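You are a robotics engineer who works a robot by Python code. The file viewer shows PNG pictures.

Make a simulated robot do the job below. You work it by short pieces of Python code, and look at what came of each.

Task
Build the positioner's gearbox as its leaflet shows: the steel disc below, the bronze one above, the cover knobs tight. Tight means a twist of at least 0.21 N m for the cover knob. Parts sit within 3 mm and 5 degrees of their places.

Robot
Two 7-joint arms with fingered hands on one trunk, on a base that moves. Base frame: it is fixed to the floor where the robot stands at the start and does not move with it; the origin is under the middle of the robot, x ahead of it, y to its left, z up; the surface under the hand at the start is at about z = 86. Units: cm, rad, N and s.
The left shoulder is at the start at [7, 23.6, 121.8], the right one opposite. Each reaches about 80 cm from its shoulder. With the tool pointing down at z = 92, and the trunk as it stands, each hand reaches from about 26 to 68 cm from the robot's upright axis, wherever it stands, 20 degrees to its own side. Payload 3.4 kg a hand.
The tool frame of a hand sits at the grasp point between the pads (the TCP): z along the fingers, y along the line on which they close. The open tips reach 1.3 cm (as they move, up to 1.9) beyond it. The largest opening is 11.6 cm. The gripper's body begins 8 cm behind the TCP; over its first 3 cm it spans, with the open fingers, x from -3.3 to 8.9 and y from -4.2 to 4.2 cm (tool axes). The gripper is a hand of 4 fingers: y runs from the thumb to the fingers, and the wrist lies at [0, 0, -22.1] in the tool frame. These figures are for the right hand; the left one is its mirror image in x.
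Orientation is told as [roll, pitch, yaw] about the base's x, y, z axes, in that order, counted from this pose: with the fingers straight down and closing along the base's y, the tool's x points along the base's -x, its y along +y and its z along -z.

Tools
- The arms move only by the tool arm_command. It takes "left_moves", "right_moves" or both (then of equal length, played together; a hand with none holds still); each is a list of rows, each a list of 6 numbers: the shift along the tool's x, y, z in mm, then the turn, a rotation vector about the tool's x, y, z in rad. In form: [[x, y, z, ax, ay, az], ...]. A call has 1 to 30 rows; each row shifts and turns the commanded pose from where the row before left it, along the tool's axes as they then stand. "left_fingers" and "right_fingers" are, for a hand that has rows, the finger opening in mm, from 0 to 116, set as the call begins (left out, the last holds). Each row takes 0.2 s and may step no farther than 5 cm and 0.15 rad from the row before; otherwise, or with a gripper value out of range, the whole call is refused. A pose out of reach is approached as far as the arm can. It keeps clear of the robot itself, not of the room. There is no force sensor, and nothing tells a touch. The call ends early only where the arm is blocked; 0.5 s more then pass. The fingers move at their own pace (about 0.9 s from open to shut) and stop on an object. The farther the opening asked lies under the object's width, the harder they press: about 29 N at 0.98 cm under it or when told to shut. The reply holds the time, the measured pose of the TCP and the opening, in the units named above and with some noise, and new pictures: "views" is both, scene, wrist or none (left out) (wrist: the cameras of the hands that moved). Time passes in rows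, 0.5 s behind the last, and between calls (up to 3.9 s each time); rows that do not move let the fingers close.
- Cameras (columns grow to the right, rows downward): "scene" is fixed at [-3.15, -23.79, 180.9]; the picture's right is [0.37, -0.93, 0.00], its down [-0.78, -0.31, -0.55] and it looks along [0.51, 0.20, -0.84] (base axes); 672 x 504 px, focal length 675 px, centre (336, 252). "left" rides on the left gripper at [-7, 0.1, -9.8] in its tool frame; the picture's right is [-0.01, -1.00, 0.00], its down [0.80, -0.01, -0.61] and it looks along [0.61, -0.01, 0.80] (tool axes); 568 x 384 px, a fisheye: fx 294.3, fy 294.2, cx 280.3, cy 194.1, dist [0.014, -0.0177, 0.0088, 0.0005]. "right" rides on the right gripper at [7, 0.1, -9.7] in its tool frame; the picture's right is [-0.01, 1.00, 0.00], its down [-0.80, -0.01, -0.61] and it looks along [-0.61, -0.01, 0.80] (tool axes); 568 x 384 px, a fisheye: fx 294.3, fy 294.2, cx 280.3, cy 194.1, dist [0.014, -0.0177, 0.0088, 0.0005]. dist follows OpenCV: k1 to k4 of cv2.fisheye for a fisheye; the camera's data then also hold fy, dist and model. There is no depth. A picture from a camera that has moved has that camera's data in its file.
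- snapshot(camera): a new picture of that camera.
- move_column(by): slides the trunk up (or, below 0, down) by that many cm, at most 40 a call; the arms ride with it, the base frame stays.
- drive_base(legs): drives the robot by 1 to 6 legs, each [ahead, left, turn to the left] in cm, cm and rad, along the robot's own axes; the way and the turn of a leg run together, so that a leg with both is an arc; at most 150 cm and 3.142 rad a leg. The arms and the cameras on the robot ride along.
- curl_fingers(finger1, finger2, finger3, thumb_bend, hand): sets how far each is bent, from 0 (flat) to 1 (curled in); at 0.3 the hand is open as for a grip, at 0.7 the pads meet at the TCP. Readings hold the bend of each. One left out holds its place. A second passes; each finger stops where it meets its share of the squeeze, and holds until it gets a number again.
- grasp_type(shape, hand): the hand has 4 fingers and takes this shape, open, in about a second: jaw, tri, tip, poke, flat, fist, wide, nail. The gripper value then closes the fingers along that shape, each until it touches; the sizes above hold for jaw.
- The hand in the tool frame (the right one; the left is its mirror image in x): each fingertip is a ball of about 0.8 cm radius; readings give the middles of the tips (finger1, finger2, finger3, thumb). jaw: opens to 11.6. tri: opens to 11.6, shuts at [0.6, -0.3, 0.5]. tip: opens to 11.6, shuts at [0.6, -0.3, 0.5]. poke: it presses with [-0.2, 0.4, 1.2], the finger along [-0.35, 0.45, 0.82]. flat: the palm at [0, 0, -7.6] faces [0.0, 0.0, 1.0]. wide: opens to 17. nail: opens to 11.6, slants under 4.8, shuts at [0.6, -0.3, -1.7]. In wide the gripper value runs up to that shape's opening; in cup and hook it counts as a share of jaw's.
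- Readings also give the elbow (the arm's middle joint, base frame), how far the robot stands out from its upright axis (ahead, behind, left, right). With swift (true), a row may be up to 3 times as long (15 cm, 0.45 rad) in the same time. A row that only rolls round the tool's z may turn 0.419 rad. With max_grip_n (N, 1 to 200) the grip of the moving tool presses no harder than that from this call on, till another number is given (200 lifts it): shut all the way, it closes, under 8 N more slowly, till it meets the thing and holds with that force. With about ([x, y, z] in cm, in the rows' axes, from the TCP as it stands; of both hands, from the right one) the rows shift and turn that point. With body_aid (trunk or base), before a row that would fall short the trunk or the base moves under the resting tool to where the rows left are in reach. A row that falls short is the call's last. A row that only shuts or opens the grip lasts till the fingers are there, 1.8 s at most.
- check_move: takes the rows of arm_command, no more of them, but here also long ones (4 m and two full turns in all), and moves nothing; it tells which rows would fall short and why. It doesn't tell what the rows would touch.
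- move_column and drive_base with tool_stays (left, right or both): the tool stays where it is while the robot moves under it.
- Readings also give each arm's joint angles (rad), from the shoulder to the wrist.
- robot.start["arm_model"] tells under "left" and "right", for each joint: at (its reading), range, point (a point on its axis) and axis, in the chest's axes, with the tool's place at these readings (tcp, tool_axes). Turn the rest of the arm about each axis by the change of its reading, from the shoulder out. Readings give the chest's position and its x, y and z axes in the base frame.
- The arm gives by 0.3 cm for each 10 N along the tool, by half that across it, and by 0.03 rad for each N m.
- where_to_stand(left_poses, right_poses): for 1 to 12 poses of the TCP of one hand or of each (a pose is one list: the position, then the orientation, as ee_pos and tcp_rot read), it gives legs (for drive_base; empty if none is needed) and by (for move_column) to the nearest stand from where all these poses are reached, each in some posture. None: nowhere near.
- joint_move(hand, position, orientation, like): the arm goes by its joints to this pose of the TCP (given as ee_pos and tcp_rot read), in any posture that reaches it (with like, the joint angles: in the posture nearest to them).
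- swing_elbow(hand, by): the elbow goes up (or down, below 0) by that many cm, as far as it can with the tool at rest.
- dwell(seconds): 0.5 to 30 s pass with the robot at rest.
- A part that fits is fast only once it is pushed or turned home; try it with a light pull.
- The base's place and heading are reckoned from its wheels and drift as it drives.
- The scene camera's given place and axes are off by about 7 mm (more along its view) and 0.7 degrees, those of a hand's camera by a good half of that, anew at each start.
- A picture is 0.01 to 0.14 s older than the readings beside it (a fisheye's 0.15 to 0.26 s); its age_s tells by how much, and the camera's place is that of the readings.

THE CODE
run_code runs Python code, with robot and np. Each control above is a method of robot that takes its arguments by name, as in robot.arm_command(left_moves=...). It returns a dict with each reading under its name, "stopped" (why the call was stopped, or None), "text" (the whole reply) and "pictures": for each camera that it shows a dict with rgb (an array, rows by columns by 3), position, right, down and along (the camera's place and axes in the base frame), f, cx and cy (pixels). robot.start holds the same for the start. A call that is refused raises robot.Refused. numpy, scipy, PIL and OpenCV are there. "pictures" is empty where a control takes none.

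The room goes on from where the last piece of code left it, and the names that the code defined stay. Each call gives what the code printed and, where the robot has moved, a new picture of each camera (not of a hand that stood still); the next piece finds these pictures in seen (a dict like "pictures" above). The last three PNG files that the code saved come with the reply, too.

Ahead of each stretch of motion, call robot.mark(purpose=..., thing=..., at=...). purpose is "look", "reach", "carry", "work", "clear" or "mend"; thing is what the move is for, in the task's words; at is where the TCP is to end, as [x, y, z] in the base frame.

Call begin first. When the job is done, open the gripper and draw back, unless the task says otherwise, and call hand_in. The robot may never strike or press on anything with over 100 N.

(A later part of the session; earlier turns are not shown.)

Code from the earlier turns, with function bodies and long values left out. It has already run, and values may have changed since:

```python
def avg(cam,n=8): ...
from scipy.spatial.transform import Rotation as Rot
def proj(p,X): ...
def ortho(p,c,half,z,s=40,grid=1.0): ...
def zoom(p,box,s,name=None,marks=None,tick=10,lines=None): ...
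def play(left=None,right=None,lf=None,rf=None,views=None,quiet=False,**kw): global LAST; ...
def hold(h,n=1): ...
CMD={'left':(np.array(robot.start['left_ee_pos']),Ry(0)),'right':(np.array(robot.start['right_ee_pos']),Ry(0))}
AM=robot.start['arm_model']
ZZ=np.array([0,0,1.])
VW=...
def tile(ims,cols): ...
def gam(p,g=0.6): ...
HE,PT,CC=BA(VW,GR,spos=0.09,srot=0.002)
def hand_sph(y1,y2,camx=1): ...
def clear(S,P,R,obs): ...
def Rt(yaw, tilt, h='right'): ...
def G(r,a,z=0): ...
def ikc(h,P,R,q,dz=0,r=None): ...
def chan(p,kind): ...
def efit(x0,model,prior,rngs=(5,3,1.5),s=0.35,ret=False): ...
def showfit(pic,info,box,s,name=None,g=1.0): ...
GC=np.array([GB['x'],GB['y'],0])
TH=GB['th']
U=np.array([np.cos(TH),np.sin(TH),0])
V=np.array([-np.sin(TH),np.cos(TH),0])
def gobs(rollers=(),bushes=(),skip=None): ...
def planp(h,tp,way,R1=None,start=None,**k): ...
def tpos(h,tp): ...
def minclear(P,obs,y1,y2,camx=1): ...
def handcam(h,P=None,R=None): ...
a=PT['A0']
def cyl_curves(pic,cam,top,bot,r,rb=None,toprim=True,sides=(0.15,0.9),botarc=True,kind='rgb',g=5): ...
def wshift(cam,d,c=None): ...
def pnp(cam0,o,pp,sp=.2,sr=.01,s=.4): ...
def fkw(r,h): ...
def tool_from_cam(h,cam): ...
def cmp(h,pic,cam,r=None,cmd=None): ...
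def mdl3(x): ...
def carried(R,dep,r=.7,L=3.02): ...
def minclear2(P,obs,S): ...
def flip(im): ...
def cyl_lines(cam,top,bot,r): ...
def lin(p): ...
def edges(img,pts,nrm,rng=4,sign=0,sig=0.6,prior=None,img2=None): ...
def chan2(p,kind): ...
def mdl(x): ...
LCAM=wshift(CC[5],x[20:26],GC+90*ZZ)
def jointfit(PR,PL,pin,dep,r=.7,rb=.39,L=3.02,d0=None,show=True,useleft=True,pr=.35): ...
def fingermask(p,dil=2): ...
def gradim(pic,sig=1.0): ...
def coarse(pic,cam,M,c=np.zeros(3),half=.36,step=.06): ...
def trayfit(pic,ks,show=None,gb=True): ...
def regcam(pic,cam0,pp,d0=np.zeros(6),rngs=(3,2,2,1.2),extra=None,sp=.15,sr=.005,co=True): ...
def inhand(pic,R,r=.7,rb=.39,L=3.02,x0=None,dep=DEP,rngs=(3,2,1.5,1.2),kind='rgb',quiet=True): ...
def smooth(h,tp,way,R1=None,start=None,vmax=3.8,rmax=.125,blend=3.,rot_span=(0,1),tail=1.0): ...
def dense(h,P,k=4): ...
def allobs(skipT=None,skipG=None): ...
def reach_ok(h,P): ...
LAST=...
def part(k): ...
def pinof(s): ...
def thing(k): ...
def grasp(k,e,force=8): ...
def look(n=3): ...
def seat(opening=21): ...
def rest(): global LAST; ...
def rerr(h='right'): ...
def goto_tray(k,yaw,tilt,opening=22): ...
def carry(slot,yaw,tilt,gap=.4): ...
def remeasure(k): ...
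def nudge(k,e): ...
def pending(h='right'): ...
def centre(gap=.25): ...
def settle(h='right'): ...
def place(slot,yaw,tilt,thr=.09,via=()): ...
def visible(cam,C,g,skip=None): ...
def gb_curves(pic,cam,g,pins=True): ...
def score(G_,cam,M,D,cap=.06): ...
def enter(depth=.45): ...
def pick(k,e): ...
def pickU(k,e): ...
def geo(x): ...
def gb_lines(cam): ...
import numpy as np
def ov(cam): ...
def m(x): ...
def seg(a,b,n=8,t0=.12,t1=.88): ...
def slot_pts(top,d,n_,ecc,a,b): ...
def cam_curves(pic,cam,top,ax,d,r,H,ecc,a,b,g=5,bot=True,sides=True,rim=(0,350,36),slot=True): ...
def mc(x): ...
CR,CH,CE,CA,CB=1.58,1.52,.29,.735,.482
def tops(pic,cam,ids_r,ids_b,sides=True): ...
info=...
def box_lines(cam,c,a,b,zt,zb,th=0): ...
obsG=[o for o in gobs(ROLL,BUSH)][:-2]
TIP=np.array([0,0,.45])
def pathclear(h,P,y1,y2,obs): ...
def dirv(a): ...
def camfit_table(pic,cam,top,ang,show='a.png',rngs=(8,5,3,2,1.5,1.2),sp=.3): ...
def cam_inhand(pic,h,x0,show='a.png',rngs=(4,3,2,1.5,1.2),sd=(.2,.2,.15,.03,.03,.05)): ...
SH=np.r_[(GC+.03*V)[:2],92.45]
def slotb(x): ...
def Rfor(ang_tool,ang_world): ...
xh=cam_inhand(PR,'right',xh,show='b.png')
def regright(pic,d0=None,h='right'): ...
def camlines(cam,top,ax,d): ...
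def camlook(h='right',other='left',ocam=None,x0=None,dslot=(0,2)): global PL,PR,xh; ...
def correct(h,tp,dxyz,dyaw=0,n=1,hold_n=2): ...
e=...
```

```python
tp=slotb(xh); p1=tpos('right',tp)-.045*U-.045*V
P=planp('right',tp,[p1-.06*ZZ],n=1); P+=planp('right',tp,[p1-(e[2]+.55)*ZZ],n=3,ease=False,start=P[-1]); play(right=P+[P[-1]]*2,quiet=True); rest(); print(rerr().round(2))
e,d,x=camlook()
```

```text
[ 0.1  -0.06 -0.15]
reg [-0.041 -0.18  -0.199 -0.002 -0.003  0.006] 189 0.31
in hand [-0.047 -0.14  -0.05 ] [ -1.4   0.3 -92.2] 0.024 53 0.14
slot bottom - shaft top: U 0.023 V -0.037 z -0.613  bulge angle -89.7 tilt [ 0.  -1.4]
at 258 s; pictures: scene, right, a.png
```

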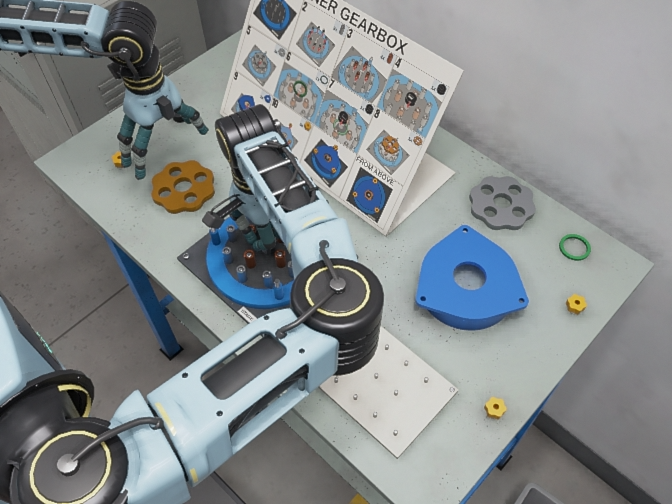

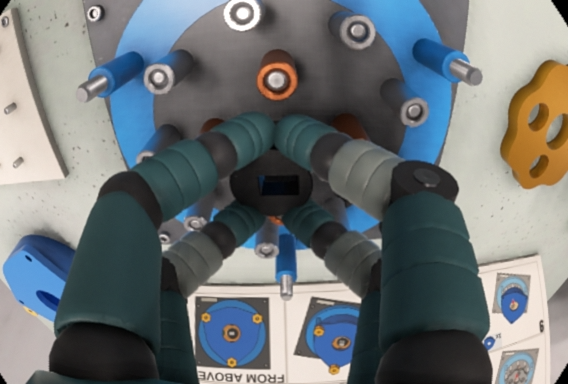

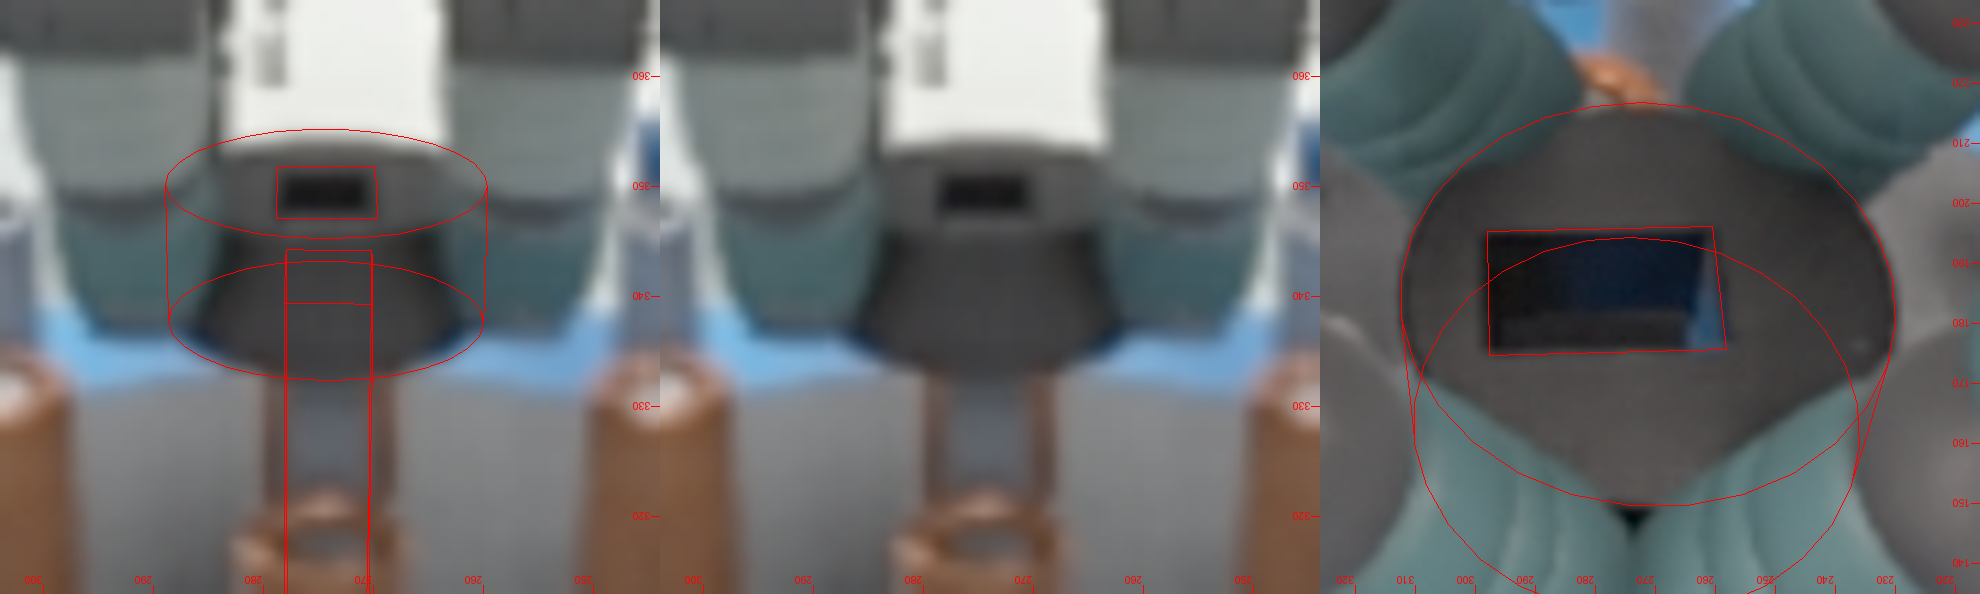

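```python
tp=slotb(xh); R1_=Rot.from_rotvec([0,0,np.radians(1.0)]).as_matrix()@CMD['right'][1]
dz=(SH[2]+e[2])-88.095-.22
P=planp('right',tp,[tpos('right',tp)-dz*ZZ+.02*V],R1_,n=6)
Pq=[(p_[0]+x[:3],p_[1]) for p_ in P]; print(dz,[round(clear(hand_sph(1.05,1.05),a,b,obsG),2) for a,b in Pq],round(clear(hand_sph(1.85,1.85),*Pq[-1],obsG),2))
robot.mark(purpose='carry',thing='black cam (lower)',at=[float(v) for v in P[-1][0]])
play(right=P+[P[-1]]); print(rerr().round(2))
PRa=avg('right',2)
robot.mark(purpose='clear',thing='black cam (lower)',at=[float(v) for v in P[-1][0]])
play(right=hold('right',2),rf=21); rest()
PR=avg('right',6); x,cam=regright(PR,d0=x)
t=np.r_[(SH-CE*V)[:2],88.095+CH]
tile([flip(zoom(dict(p,rgb=gam(p,.6)),(180,90,380,270),4.5,lines=cyl_lines(cam,t,t-CH*ZZ,CR)+box_lines(cam,SH,.68,.43,92.45,89.6))) for p in(PRa,PR)],2).save('a.png')
```

```text
3.5218507956557503 [np.float64(0.65), np.float64(0.18), np.float64(0.11), np.float64(0.12), np.float64(0.07), np.float64(0.01)] 0.01
right t=259.4 pos [49.46  9.68 89.98] rpy [  0.     0.11 -23.66] err [0.06 0.04 0.  ] [0.05 0.1  0.32] w 0.67 stopped None
   tips [[1.82, 0.86, 0.31], [-1.92, 0.99, 0.31], [-1.91, -1.18, 0.39], [1.95, -0.7, 0.33]] q [1.388, 0.201, -1.681, 1.393, 1.426, -1.412, -0.326]
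[0.06 0.04 0.  ]
right t=260.6 pos [49.48  9.66 89.99] rpy [  0.     0.11 -23.66] err [0.08 0.02 0.01] [0.05 0.1  0.32] w 2.08 stopped None
   tips [[1.93, 1.86, 0.52], [-1.87, 1.91, 0.56], [-1.97, -1.91, 0.51], [1.75, -1.9, 0.44]] q [1.388, 0.197, -1.681, 1.389, 1.426, -1.414, -0.328]
reg [-0.067 -0.181 -0.181 -0.001 -0.003  0.004] 197 0.43
at 261 s; pictures: scene, right, a.png
```

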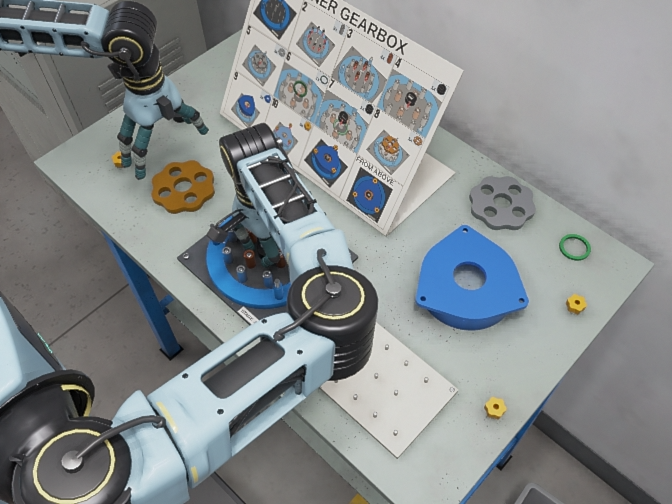

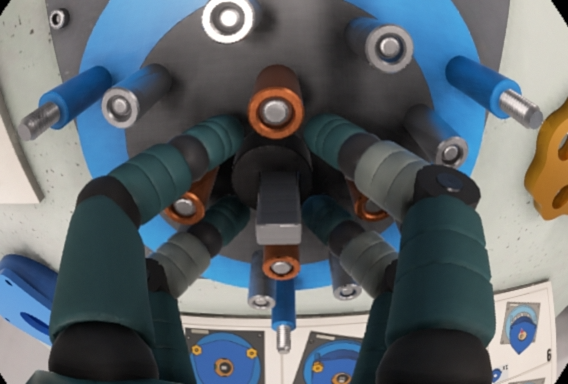

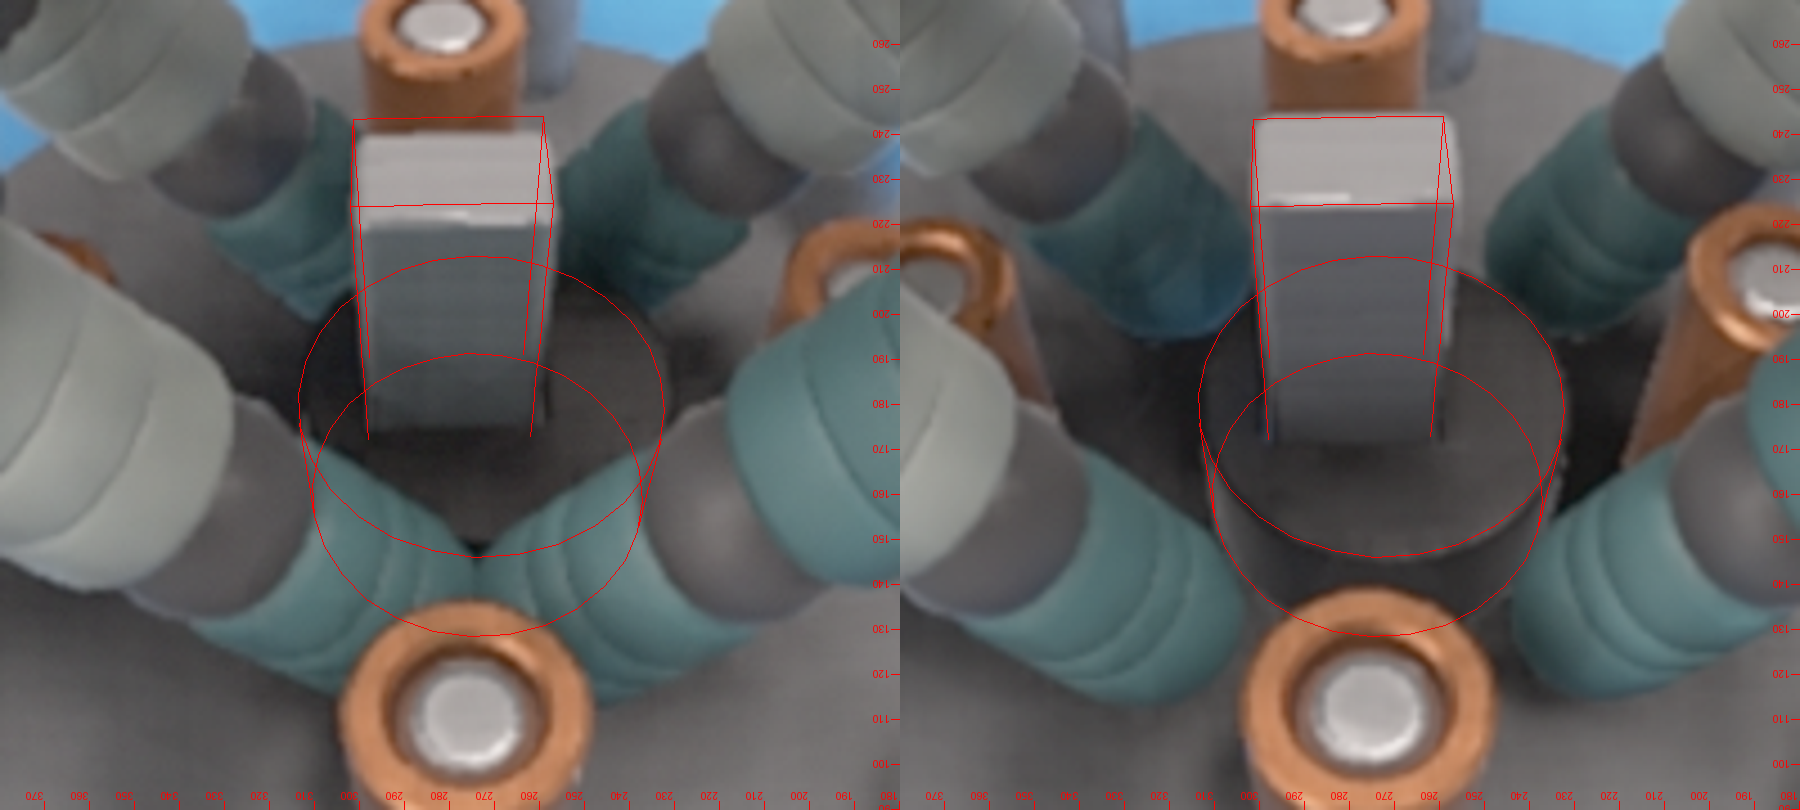

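```python
CAM1V=(PR,cam)
PL=avg('left',10); S4=avg('scene',10); xl,il,caml=regcam(PL,LCAM,GC+90*ZZ,rngs=(2,1.5,1.5,1.2),sp=.04,sr=.0015)
print(xl.round(3)); LV=(PL,caml)
zoom(dict(PL,rgb=gam(PL,.8)),(130,0,450,260),4.5).save('a.png')
ims=[]
for p,cm in ((S4,CC[0]),(VW[4]['p'],CC[4]),(VW[2]['p'],CC[2])):
    q=dict(cm); q['rgb']=gam(p,1.3)
    try: ims.append(ortho(q,np.array([75.5,-23.5]),8,87.2,s=40))
    except Exception as ex: print(ex)
tile(ims,3).save('b.png')
print(LAST['stands out'],LAST['chest position'],LAST['chest axes'],LAST['robot x, y, heading'],LAST['trunk travel left (down, up)'],LAST['left_fingertips'],LAST['left_bend'],LAST['right_bend'])
```

```text
[ 0.049  0.053 -0.058  0.001 -0.001  0.003]
[53.3, 26.6, 50.0, 33.8] [5.53, 26.49, 122.43] [[0.9269, -0.375, 0.0127], [0.3749, 0.927, 0.0112], [-0.016, -0.0056, 0.9999]] [7.33, 27.0, -0.386] [-72.9, 21.1] [[-1.93, 6.6, 0.5], [1.91, 6.62, 0.51], [1.83, -6.54, 0.48], [-1.89, -6.66, 0.48]] [0.3, 0.3, 0.3, 0.3] [0.63, 0.63, 0.63, 0.63]
at 261 s; pictures: a.png, b.png
```

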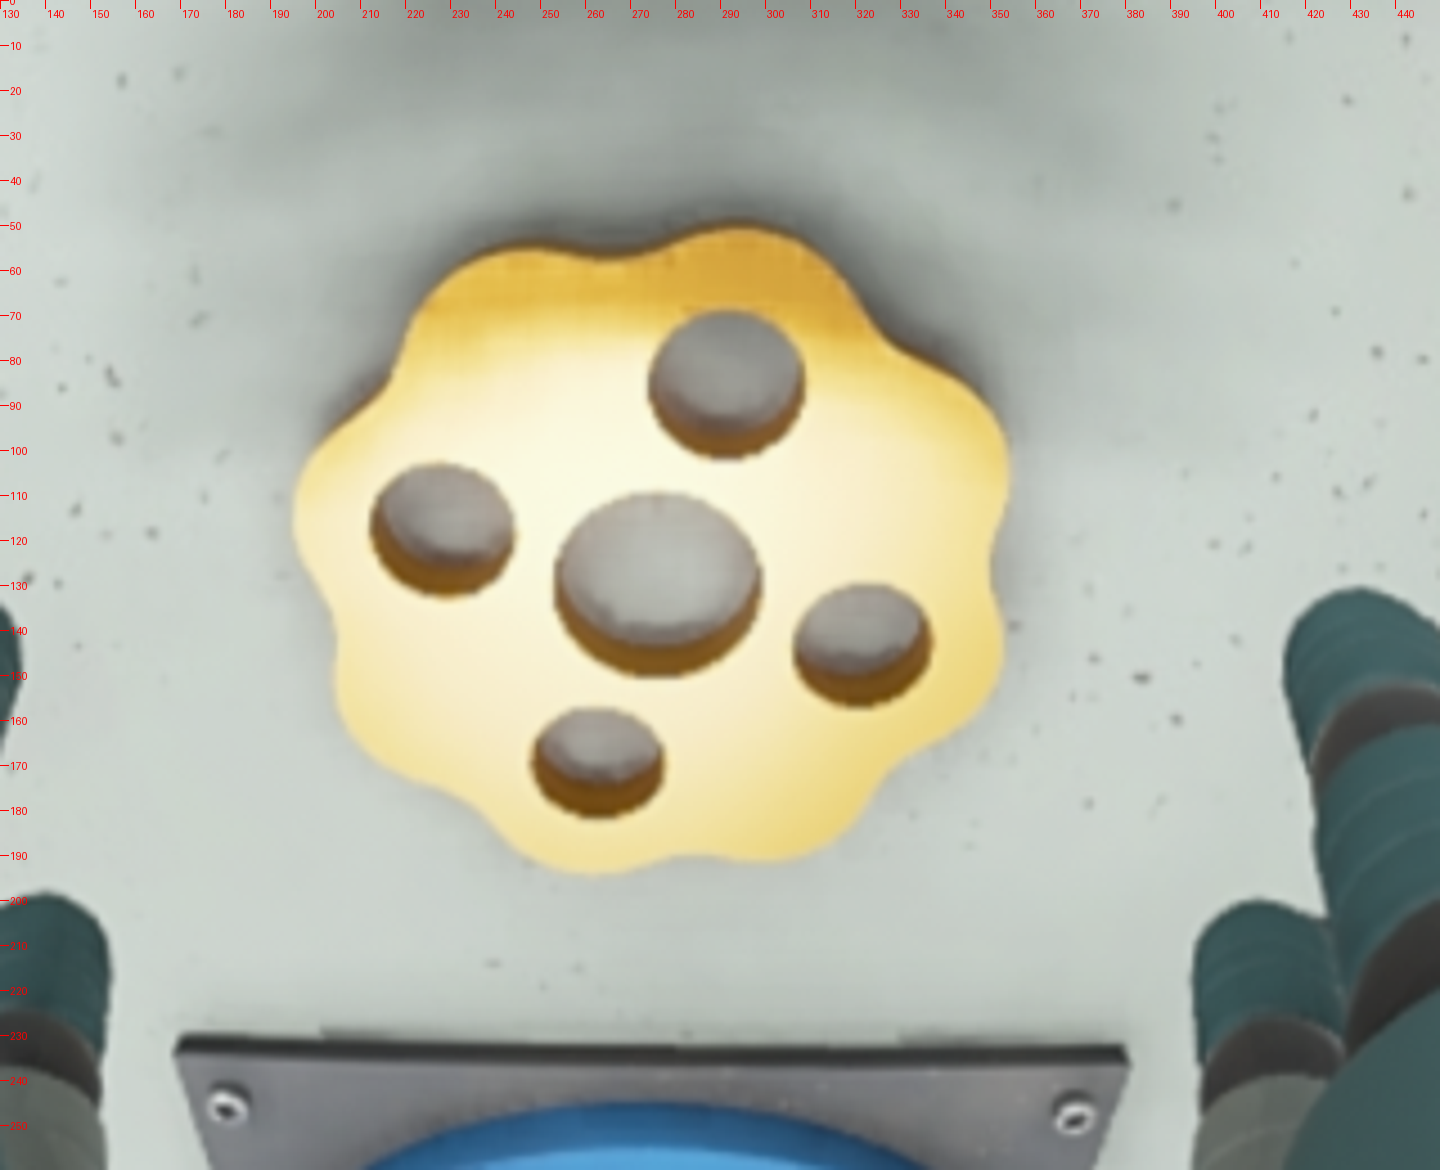

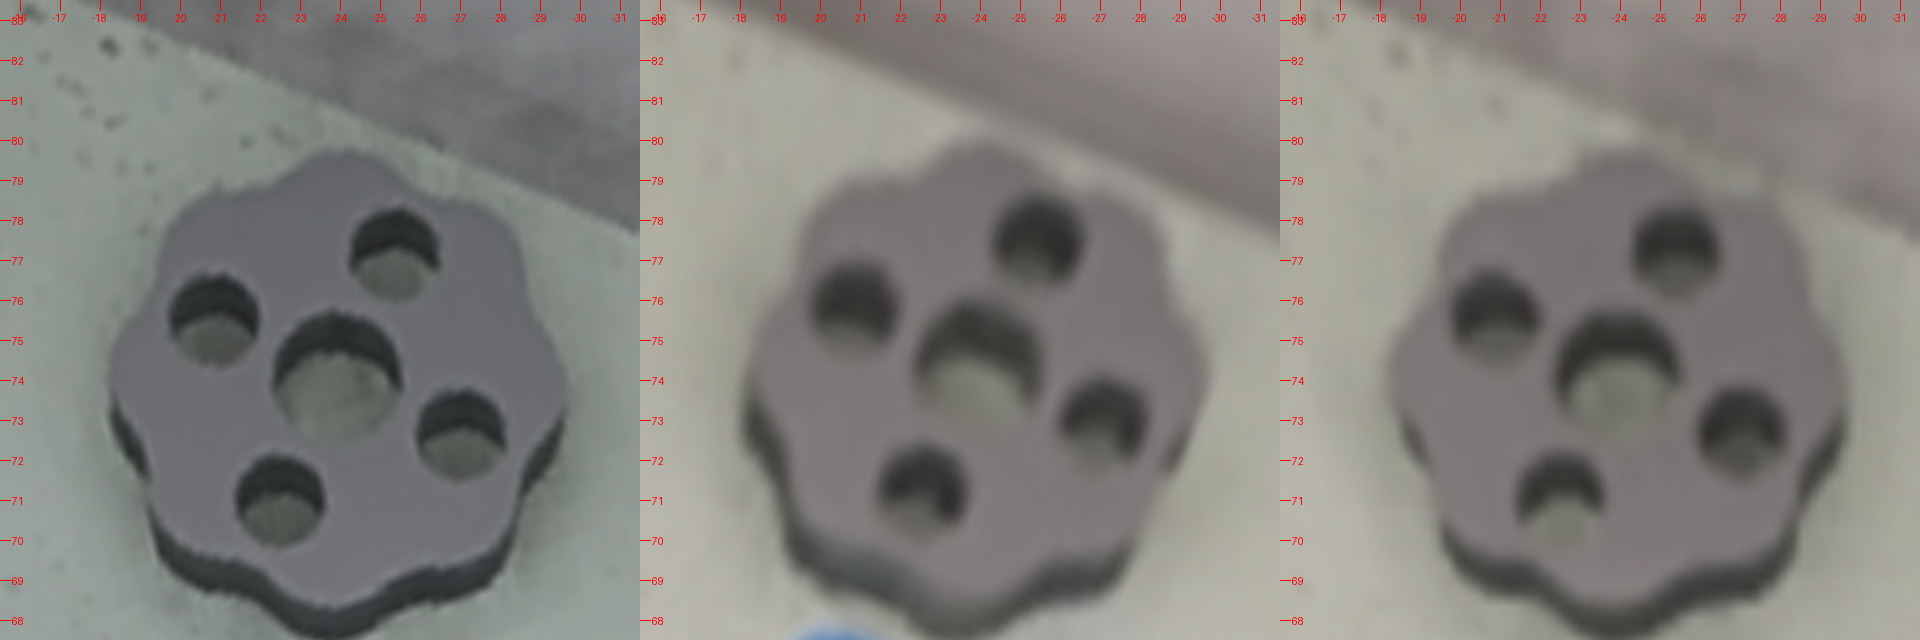

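```python
def cyc(R,e,rr,n=160,ph=0):
    t=np.linspace(0,2*np.pi,n,endpoint=False); p=np.c_[R*np.cos(t)-e*np.cos(9*t),R*np.sin(t)-e*np.sin(9*t)]
    d=np.c_[-R*np.sin(t)+9*e*np.sin(9*t),R*np.cos(t)-9*e*np.cos(9*t)]; nn=np.c_[d[:,1],-d[:,0]]/np.linalg.norm(d,axis=1)[:,None]
    Q=np.array([[np.cos(ph),-np.sin(ph)],[np.sin(ph),np.cos(ph)]]); return (p-rr*nn)@Q.T,nn@Q.T
def runs(C,ok,mn=3):
    idx=np.where(ok)[0]
    if len(idx)==0: return []
    return [C[s] for s in np.split(idx,np.where(np.diff(idx)>1)[0]+1) if len(s)>=mn]
def disc_curves(pic,cam,top,Q,kind,D,g=8,n=160,bottom=True,holes=True,outer=True,both=False):
    "Q: columns = hole direction, its left, up. Top edges that face away from the camera, bottom edges that face it"
    o=np.asarray(cam['position']); M=[]; ph=np.pi/8 if kind=='bronze' else 0
    L=[cyc(D['R'],D['e'],D['rr'],n,ph)] if outer else []; no=len(L)
    if holes:
        a=np.linspace(0,2*np.pi,28,endpoint=False); u=np.c_[np.cos(a),np.sin(a)]
        L+=[(D['rc']*u,-u)]+[(D['Rh']*np.array([np.cos(k*np.pi/2),np.sin(k*np.pi/2)])+D['rh']*u,-u) for k in range(4)]
    for k,(p,nn) in enumerate(L):
        C=top+np.c_[p,0*p[:,0]]@Q.T; N=np.c_[nn,0*nn[:,0]]@Q.T; w=o-C; w/=np.linalg.norm(w,axis=1)[:,None]; f=(N*w).sum(1)
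        for s in runs(C,(f<0)|both|((k>=no)&(f>.12))): M.append((pic,cam,s,'rgb',0,g))
        if bottom and k<no:
            for s in runs(C-D['H']*Q[:,2],f>.15): M.append((pic,cam,s,'rgb',0,g))
    return M
def Qz(a): return Rot.from_rotvec([0,0,a]).as_matrix()
keys=['e','rr','rc','Rh','rh']
def md(x):
    D=dict(R=6.22,H=1.0,**dict(zip(keys,x[4:9]))); return disc_curves(PL,caml,x[:3],Qz(x[3]),'bronze',D,bottom=False)
x0=np.r_[57.88,29.71,87.2,np.radians(-38.9),.29,.76,1.63,3.41,1.12]
xb,info=efit(x0,md,lambda x:np.r_[(x[2]-87.2)/.1,(x[7]-3.41)/.005],rngs=(5,3,2,1.5,1.2)); print(xb.round(3),np.degrees(xb[3]),info['n'],info['med'])
DD=dict(R=6.22,H=1.0,**dict(zip(keys,xb[4:9])))
a=np.linspace(0,2*np.pi,40)
extra=[proj(caml,xb[:3]+np.c_[DD['rc']*np.cos(a),DD['rc']*np.sin(a),0*a-1.0])]
zoom(dict(PL,rgb=gam(PL,1.3)),(185,40,365,205),7,lines=[proj(caml,m_[2]) for m_ in md(xb)]+extra).save('a.png')
def ms(x):
    M=[]
    for k,(p,cm) in enumerate(((S4,CC[0]),(VW[4]['p'],CC[4]),(VW[2]['p'],CC[2]))): M+=disc_curves(p,wshift(cm,np.r_[x[4+2*k:6+2*k],0,0,0,0]),x[:3],Qz(x[3]),'steel',DD,g=4)
    return M
xs,info=efit(np.r_[74.1,-23.9,87.2,np.radians(-25.2),np.zeros(6)],ms,lambda x:np.r_[(x[2]-87.2)/.03,x[4:]/.2],rngs=(3,2,1.5,1.2)); print(xs.round(3),np.degrees(xs[3]),info['n'],info['med'])
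zoom(S4,(460,165,545,240),12,lines=[proj(m_[1],m_[2]) for m_ in ms(xs) if m_[0] is S4]).save('b.png')
```

```text
Traceback (most recent call last):
  File "code108", line 27, in <module>
    xb,info=efit(x0,md,lambda x:np.r_[(x[2]-87.2)/.1,(x[7]-3.41)/.005],rngs=(5,3,2,1.5,1.2)); print(xb.round(3),np.degrees(xb[3]),info['n'],info['med'])
            ~~~~^^^^^^^^^^^^^^^^^^^^^^^^^^^^^^^^^^^^^^^^^^^^^^^^^^^^^^^^^^^^^^^^^^^^^^^^^^^^
ValueError: operands could not be broadcast together with shapes (11,2) (10,2)
at 261 s; pictures: none, as the robot has not moved
```

```python
def disc_local(kind,D,n=160):
    a=np.linspace(0,2*np.pi,28,endpoint=False); u=np.c_[np.cos(a),np.sin(a)]
    L=[cyc(D['R'],D['e'],D['rr'],n,np.pi/8 if kind=='bronze' else 0),(D['rc']*u,-u)]+[(D['Rh']*np.array([np.cos(k*np.pi/2),np.sin(k*np.pi/2)])+D['rh']*u,-u) for k in range(4)]
    return [(np.c_[p,0*p[:,0]],np.c_[nn,0*nn[:,0]]) for p,nn in L]
def disc_sel(cam,top,Q,kind,D,bottom=True,holes=True,both=False,keep=None):
    "which edges show: list of (loop, indices, depth under the top face)"
    o=np.asarray(cam['position']); S=[]
    for k,(p,nn) in enumerate(disc_local(kind,D)):
        if k and not holes: break
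        C=top+p@Q.T; w=o-C; w/=np.linalg.norm(w,axis=1)[:,None]; f=((nn@Q.T)*w).sum(1); I=np.arange(len(p))
        ok=(f<0)|both|((k>0)&(f>.12))
        if keep is not None: ok&=keep(C)
        S+=[(k,s,0) for s in runs(I,ok)]
        if bottom and k==0:
            ok=f>.15
            if keep is not None: ok&=keep(C-D['H']*Q[:,2])
            S+=[(k,s,1) for s in runs(I,ok)]
    return S
def disc_curves(pic,cam,top,Q,kind,D,sel,g=8):
    L=disc_local(kind,D); return [(pic,cam,top+L[k][0][s]@Q.T-b*D['H']*Q[:,2],'rgb',0,g) for k,s,b in sel]
x0=np.r_[57.88,29.71,87.2,np.radians(-38.9),.29,.76,1.63,3.41,1.12]; DD=dict(R=6.22,H=1.0,**dict(zip(keys,x0[4:9])))
sel=disc_sel(caml,x0[:3],Qz(x0[3]),'bronze',DD,bottom=False)
def md(x):
    D=dict(R=6.22,H=1.0,**dict(zip(keys,x[4:9]))); return disc_curves(PL,caml,x[:3],Qz(x[3]),'bronze',D,sel)
xb,info=efit(x0,md,lambda x:np.r_[(x[2]-87.2)/.1,(x[7]-3.41)/.005],rngs=(5,3,2,1.5,1.2)); print(xb.round(3),np.degrees(xb[3]),info['n'],info['med'])
DD=dict(R=6.22,H=1.0,**dict(zip(keys,xb[4:9])))
a=np.linspace(0,2*np.pi,40)
extra=[proj(caml,xb[:3]+np.c_[DD['rc']*np.cos(a),DD['rc']*np.sin(a),0*a-1.0])]
zoom(dict(PL,rgb=gam(PL,1.3)),(185,40,365,205),7,lines=[proj(caml,m_[2]) for m_ in md(xb)]+extra).save('a.png')
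vs=((S4,CC[0]),(VW[4]['p'],CC[4]),(VW[2]['p'],CC[2])); x0=np.r_[74.1,-23.9,87.2,np.radians(-25.2),np.zeros(6)]
sels=[disc_sel(cm,x0[:3],Qz(x0[3]),'steel',DD) for p,cm in vs]
def ms(x):
    M=[]
    for k,(p,cm) in enumerate(vs): M+=disc_curves(p,wshift(cm,np.r_[x[4+2*k:6+2*k],0,0,0,0]),x[:3],Qz(x[3]),'steel',DD,sels[k],g=4)
    return M
xs,info=efit(x0,ms,lambda x:np.r_[(x[2]-87.2)/.03,x[4:]/.2],rngs=(3,2,1.5,1.2)); print(xs.round(3),np.degrees(xs[3]),info['n'],info['med'])
zoom(S4,(460,165,545,240),12,lines=[proj(m_[1],m_[2]) for m_ in ms(xs) if m_[0] is S4]).save('b.png')
```

```text
[57.834 29.705 87.262 -0.679  0.296  0.771  1.626  3.41   1.146] -38.89305603893538 233 0.10154668155104524
[ 73.493 -23.912  87.803  -0.434  -0.012   0.015  -0.042  -0.135   0.055   0.105] -24.86779286552999 803 0.19791391663420582
at 261 s; pictures: a.png, b.png
```

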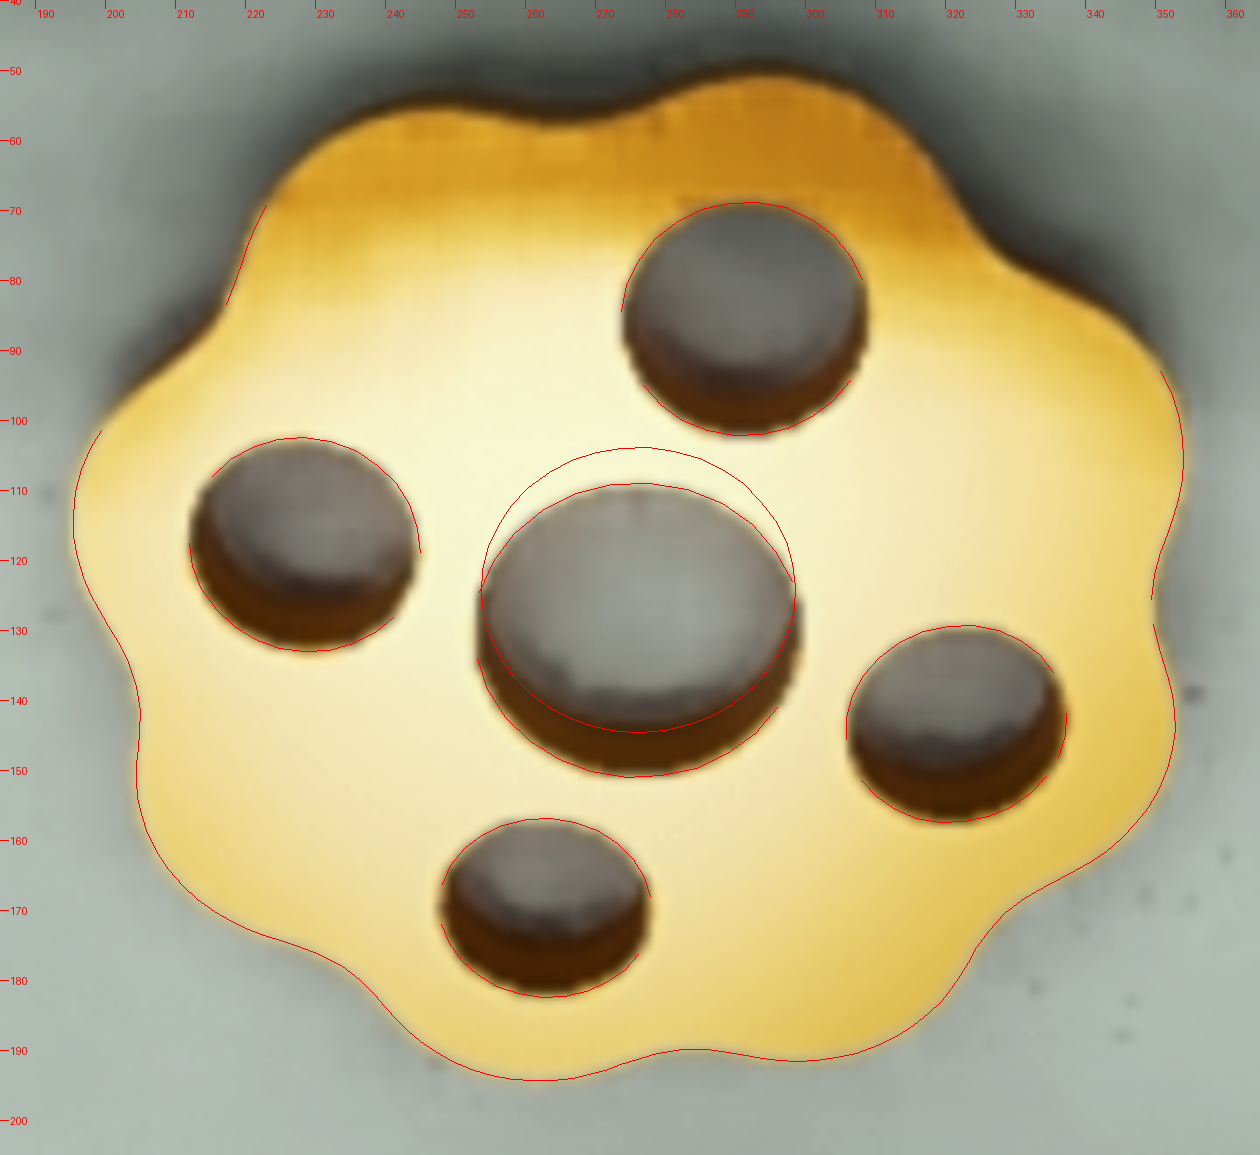

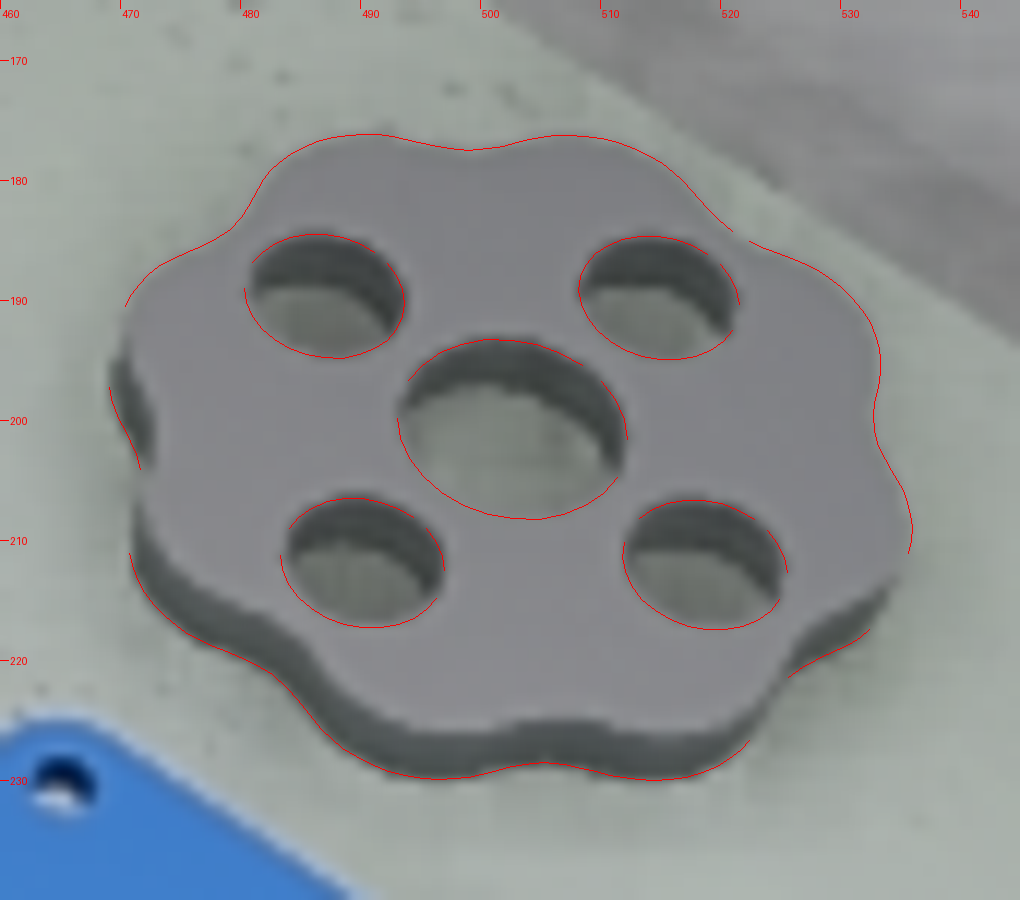

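```python
ECC=.296
def tips_on(kind,c,ang,hand_c,phi,rt=.8):
    """disc centre c and hole direction ang, hand centre and tool +x direction phi (2D, any one frame).
    tips (x,y in the hand's plane, y = left of +x) and contact normals"""
    p,nn=cyc(DD['R'],DD['e'],DD['rr']-rt,1440,(np.pi/8 if kind=='bronze' else 0)+ang); p=p+c-hand_c
    Q=np.array([[np.cos(phi),np.sin(phi)],[-np.sin(phi),np.cos(phi)]]); p=p@Q.T; nn=nn@Q.T; out=[]
    for sx in(1.9,-1.9):
        for sy in(1,-1):
            i=np.argmin(np.abs(p[:,0]-sx)+100*(p[:,1]*sy<0)); out.append((sx,p[i,1],np.degrees(np.arctan2(nn[i,0],abs(nn[i,1])))))
    return np.array(out)
ROLLS=np.array([[6.22*np.cos(np.radians(40*i-10)),6.22*np.sin(np.radians(40*i-10))] for i in range(9)])
POSTS=np.array([[8.62*np.cos(np.radians(120*i)),8.62*np.sin(np.radians(120*i))] for i in range(3)])
def gripinfo(kind,phi,off):
    c=np.array([0,-ECC if kind=='steel' else ECC]); ex=np.array([np.cos(phi),np.sin(phi)]); ey=np.array([-ex[1],ex[0]])
    hc=off*ex+(c@ey)*ey; T=tips_on(kind,c,0,hc,phi); W=hc+T[:,:1]*ex+T[:,1:2]*ey
    cl=min(np.linalg.norm(W[:,None]+s*np.sign(T[:,1])[:,None,None]*ey-ROLLS[None],axis=2).min() for s in(-.25,0,.5))-1.5
    cp=np.linalg.norm(W[:,None]+.6*np.sign(T[:,1])[:,None,None]*ey-POSTS[None],axis=2).min()-1.5
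    return T,cl,cp,(c-hc)@ex
for kind in('steel','bronze'):
    print(kind)
    for k in range(9):
        phi=np.radians(40*k-10); off=max(np.arange(.7,1.4,.05),key=lambda o:gripinfo(kind,phi,o)[1]); T,cl,cp,cx=gripinfo(kind,phi,off)
        print('phi %4d off %.2f roller clr %.2f post clr %.2f disc x %.2f'%(40*k-10,off,cl,cp,cx),' y',T[:,1].round(2),' normal',T[:,2].round(0))
```

```text
steel
phi  -10 off 1.10 roller clr 0.38 post clr 0.78 disc x -1.05  y [ 5.42 -5.79  5.92 -6.45]  normal [ 51.  19. -23.   0.]
phi   30 off 1.05 roller clr 0.38 post clr 0.73 disc x -1.20  y [ 5.1  -5.64  6.21 -6.5 ]  normal [ 20.  16. -27.  -4.]
phi   70 off 1.10 roller clr 0.38 post clr 0.46 disc x -1.38  y [ 5.25 -5.44  6.45 -6.52]  normal [ 10.  14. -15.  -8.]
phi  110 off 1.10 roller clr 0.38 post clr 0.94 disc x -1.38  y [ 5.44 -5.25  6.52 -6.45]  normal [ 14.  10.  -8. -15.]
phi  150 off 1.05 roller clr 0.38 post clr 0.02 disc x -1.20  y [ 5.64 -5.1   6.5  -6.21]  normal [ 16.  20.  -4. -27.]
phi  190 off 1.10 roller clr 0.38 post clr 0.87 disc x -1.05  y [ 5.79 -5.42  6.45 -5.92]  normal [ 19.  51.   0. -23.]
phi  230 off 1.10 roller clr 0.39 post clr 1.23 disc x -0.87  y [ 5.92 -5.82  6.36 -6.01]  normal [22. 37.  3. 13.]
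phi  270 off 1.10 roller clr 0.38 post clr 0.47 disc x -0.80  y [ 5.95 -5.95  6.22 -6.22]  normal [28. 28.  8.  8.]
phi  310 off 1.10 roller clr 0.39 post clr -0.11 disc x -0.87  y [ 5.82 -5.92  6.01 -6.36]  normal [37. 22. 13.  3.]
bronze
phi  -10 off 1.05 roller clr 0.37 post clr 1.23 disc x -1.10  y [ 5.73 -5.2   6.48 -6.05]  normal [ 17.  49.  -2. -30.]
phi   30 off 1.10 roller clr 0.38 post clr 0.07 disc x -0.95  y [ 5.86 -5.67  6.41 -5.9 ]  normal [20. 44.  2.  5.]
phi   70 off 1.10 roller clr 0.38 post clr 0.19 disc x -0.82  y [ 5.95 -5.91  6.3  -6.12]  normal [24. 32.  5. 11.]
phi  110 off 1.10 roller clr 0.38 post clr 0.91 disc x -0.82  y [ 5.91 -5.95  6.12 -6.3 ]  normal [32. 24. 11.  5.]
phi  150 off 1.10 roller clr 0.38 post clr 1.01 disc x -0.95  y [ 5.67 -5.86  5.9  -6.41]  normal [44. 20.  5.  2.]
phi  190 off 1.05 roller clr 0.37 post clr -0.02 disc x -1.10  y [ 5.2  -5.73  6.05 -6.48]  normal [ 49.  17. -30.  -2.]
phi  230 off 1.10 roller clr 0.38 post clr 0.79 disc x -1.33  y [ 5.16 -5.54  6.37 -6.52]  normal [ 10.  16. -20.  -5.]
phi  270 off 1.05 roller clr 0.39 post clr 0.25 disc x -1.35  y [ 5.36 -5.36  6.49 -6.49]  normal [ 11.  11. -12. -12.]
phi  310 off 1.10 roller clr 0.38 post clr 1.03 disc x -1.33  y [ 5.54 -5.16  6.52 -6.37]  normal [ 16.  10.  -5. -20.]
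at 261 s; pictures: none, as the robot has not moved
```

```python
def uv(p): return np.array([p[:2]@U[:2],p[:2]@V[:2]])
def xy(u,v): return (u*U+v*V)[:2]
b0=np.array(LAST['robot x, y, heading']); ch0=np.array(LAST['chest position']); A0=np.array(LAST['chest axes']).T
def chest_at(u,v,hd,dz=0):
    Q=Qz(TH+np.radians(hd)-b0[2]); return {'chest position':np.r_[xy(u,v),0]+Q@(ch0-np.r_[b0[:2],0])+[0,0,dz],'chest axes':(Q@A0).T}
STEEL=np.array([74.1,-23.9,87.25]); RING=np.array([69,-37.5,86.7]); COVER=np.array([55.55,-22.46,89.89]); K1=np.array([37.05,-31.43,87.78]); K2=np.array([58.04,-39.3,87.78]); K3=np.array([59.07,43.02,87.78]); CAM2=np.array([73.5,38,87.7]); BRONZE=xb[:3].copy()
qR=np.array(LAST['right_joint angles']); qL=np.array(LAST['left_joint angles']); print(qL,np.round(AM['left']['range'],2).tolist())
def marg(h,P,yaws,r):
    best=-9
    for yw in yaws:
        q,er,mg=ikc(h,P,Rt(yw,0),qR if h=='right' else qL,r=r); m=(mg.min() if er<.05 else -er); best=max(best,m)
    return best
poses=[('right','steel',np.r_[STEEL[:2],87.5],(18,)),('right','steelup',np.r_[STEEL[:2],94],(18,)),('right','ring',np.r_[RING[:2],87.4],(0,)),('right','ringup',np.r_[RING[:2],94],(0,)),('right','gb110',G(1.1,110,89.4),(110,)),('right','gb-70',G(1.1,110,89.4),(-70,)),('right','gbup',G(1.1,110,97),(0,)),
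 ('right','cover',np.r_[COVER[:2],89.5],(0,)),('right','K1',K1,(0,)),('right','s120',G(8.62,120,93.5),(0,)),('right','s240',G(8.62,240,93.5),(0,)),
 ('left','cam2',CAM2,(0,)),('left','bronze',BRONZE,(0,)),('left','gb',G(0,0,91),(0,)),('left','K3',K3,(0,))]
print('%-20s'%'',' '.join('%7s'%p_[1] for p_ in poses))
for st in ((-3.6,28.1,0,0),(16.5,28.5,0,0),(19,28.5,0,0),(19,24,0,0),(10,24,20,0),(12,24,20,0),(14,26,15,0),(14,22,15,0),(8,22,30,0),(12,24,20,-5),(14,22,15,-5)):
    r=chest_at(*st); print('%-20s'%str(st),' '.join('%7.2f'%marg(h,P,yw,r) for h,n_,P,yw in poses))
```

```text
[ 1.517  0.974 -1.653  1.794 -1.611  1.454  0.819] [[-1.15, 2.97], [-0.4, 2.57], [-2.57, 2.57], [0.03, 2.51], [-2.86, 2.86], [-2.01, 2.01], [-3.0, 3.0]]
                       steel steelup    ring  ringup   gb110   gb-70    gbup   cover      K1    s120    s240    cam2  bronze      gb      K3
(-3.6, 28.1, 0, 0)     -9.00   -9.00   -9.00   -9.00    0.55    0.56    0.55   -0.89    0.67    0.40    0.59    0.68    0.69    0.64    0.70
(16.5, 28.5, 0, 0)      0.47    0.51   -0.69    0.25    0.41    0.41    0.35    0.60    0.39    0.37    0.02    0.52    0.03    0.34    0.01
(19, 28.5, 0, 0)        0.60    0.53    0.60    0.52    0.35    0.35    0.29    0.57    0.31    0.33   -0.74    0.43   -0.91    0.28   -1.05
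(19, 24, 0, 0)          0.60    0.52    0.61    0.52    0.46    0.46    0.44    0.57    0.21    0.19    0.09    0.51   -0.76    0.15    0.05
(10, 24, 20, 0)         0.61    0.52    0.49    0.53    0.41    0.41    0.35    0.61    0.31    0.53    0.01    0.69    0.57    0.49    0.54
(12, 24, 20, 0)         0.62    0.53    0.66    0.54    0.37    0.37    0.30    0.52    0.25    0.49   -0.53    0.69    0.49    0.51    0.47
(14, 26, 15, 0)         0.62    0.53    0.63    0.54    0.34    0.34    0.27    0.52    0.27    0.46   -1.05    0.69    0.33    0.54    0.29
(14, 22, 15, 0)         0.61    0.53    0.64    0.53    0.48    0.48    0.41    0.51    0.18    0.42    0.06    0.69    0.34    0.46    0.37
(8, 22, 30, 0)          0.63    0.54    0.69    0.53    0.36    0.36    0.29    0.54    0.28    0.48   -0.69    0.54    0.70    0.34    0.68
(12, 24, 20, -5)        0.55    0.46    0.57    0.44    0.32    0.32    0.30    0.47    0.18    0.47   -1.14    0.65    0.42    0.52    0.41
(14, 22, 15, -5)        0.55    0.46    0.56    0.45    0.43    0.43    0.41    0.46    0.11    0.43    0.03    0.61    0.27    0.41    0.31
at 261 s; pictures: none, as the robot has not moved
```

```python
P=planp('right',TIP,[tpos('right',TIP)+8.5*ZZ],n=5)
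robot.mark(purpose='clear',thing='black cam (lower)',at=[float(v) for v in P[-1][0]])
play(right=P); 
tgtb=xy(10.8,22.5); hd=TH+np.radians(19); th=hd-b0[2]; d=Qz(-b0[2]-th/2)[:2,:2]@(tgtb-b0[:2])/(np.sin(th/2)/(th/2)); print(d,th)
r=chest_at(10.8,22.5,19); print(' '.join('%s %.2f'%(n_,marg(h,P_,yw,r)) for h,n_,P_,yw in poses))
print('right stays',marg('right',CMD['right'][0],(-1,),r),'left stays',marg('left',np.array(LAST['left_ee_pos']),(90,),r))
```

```text
right t=262.6 pos [49.35  9.66 98.42] rpy [  0.06  -0.06 -23.66] err [-0.05  0.02 -0.06] [ 0.03 -0.08  0.32] w 2.09 stopped None
   tips [[1.93, 1.86, 0.52], [-1.87, 1.91, 0.56], [-1.97, -1.91, 0.51], [1.75, -1.9, 0.44]] q [1.515, 0.223, -1.587, 1.459, 1.527, -1.55, -0.305]
[13.43668529 -7.65993325] 0.3204570458430068
steel 0.61 steelup 0.52 ring 0.62 ringup 0.54 gb110 0.46 gb-70 0.46 gbup 0.40 cover 0.58 K1 0.26 s120 0.56 s240 0.06 cam2 0.69 bronze 0.52 gb 0.57 K3 0.53
right stays 0.36433391935096404 left stays 0.43755065826556905
at 263 s; pictures: scene, right
```

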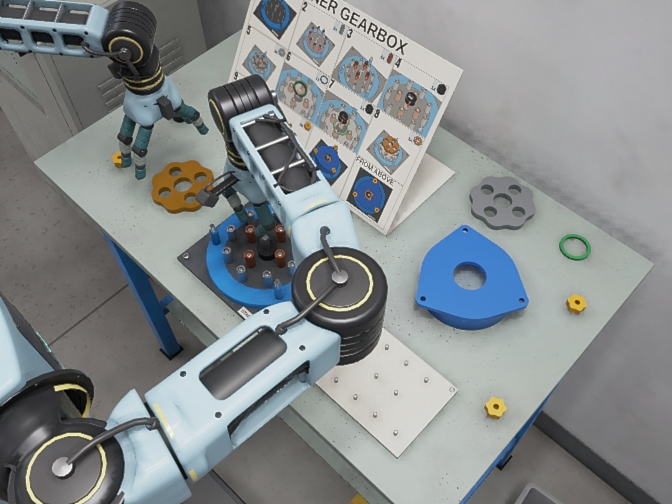

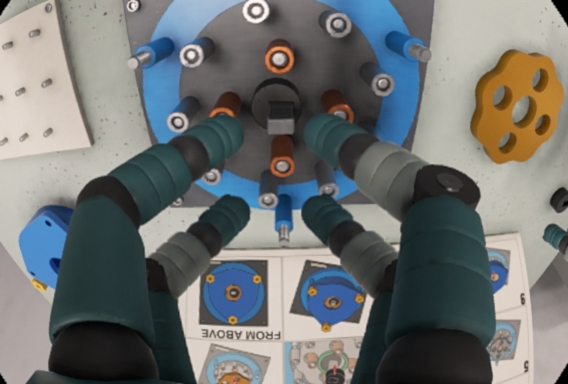

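```python
rest(); PRpre=avg('right',6); xpre,campre=regright(PRpre); print(rerr(),rerr('left'))
robot.mark(purpose='reach',thing='steel disc',at=[float(v) for v in CMD['right'][0]])
r=robot.drive_base(legs=[[float(d[0]),float(d[1]),float(th)]],tool_stays='both')
print(r['stopped']); print(r['text'][:1500])
```

```text
reg [-0.12  -0.116 -0.183 -0.002 -0.003  0.006] 282 0.26
[-0.0587631   0.00808004 -0.07577372] [ 0.02  0.1  -0.1 ]
stopped in leg 1: the robot was blocked (the scanner: something stands in the base's way); the commanded pose is now the measured one
clock: 269.7
left_ee_pos: [58.41, 31.66, 96.36]
left_tcp_rot: [-0.003, -0.009, 1.188]
left_grip_width: 11.59
left_shape: jaw
left_bend: [0.3, 0.3, 0.3, 0.3]
left_fingertips: [[-1.93, 6.6, 0.5], [1.91, 6.62, 0.51], [1.83, -6.54, 0.48], [-1.89, -6.66, 0.48]]
left_joint angles: [1.506, 1.021, -1.655, 2.096, -1.66, 1.461, 0.784]
left_elbow: [45.45, 60.36, 120.72]
right_ee_pos: [49.26, 9.56, 98.39]
right_tcp_rot: [-0.001, -0.003, -0.406]
right_grip_width: 2.09
right_shape: tri
right_bend: [0.63, 0.63, 0.63, 0.63]
right_fingertips: [[1.93, 1.86, 0.52], [-1.87, 1.91, 0.56], [-1.97, -1.91, 0.51], [1.75, -1.9, 0.44]]
right_joint angles: [1.534, 0.447, -1.606, 2.1, 1.527, -1.564, 0.403]
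right_elbow: [47.78, -18.06, 120.89]
trunk travel left (down, up): [-72.6, 21.4]
robot x, y, heading: [18.01, 17.4, -0.087]
stands out: [47.1, 26.6, 49.4, 40.7]
chest position: [16.24, 14.95, 122.33]
chest axes: [[0.9963, -0.0851, 0.0123], [0.0849, 0.9962, 0.0203], [-0.0139, -0.0192, 0.9997]]
stopped in leg 1: the robot was blocked (the scanner: something stands in the base's way); the commanded pose is now the measured one
at 270 s; pictures: scene, left
```

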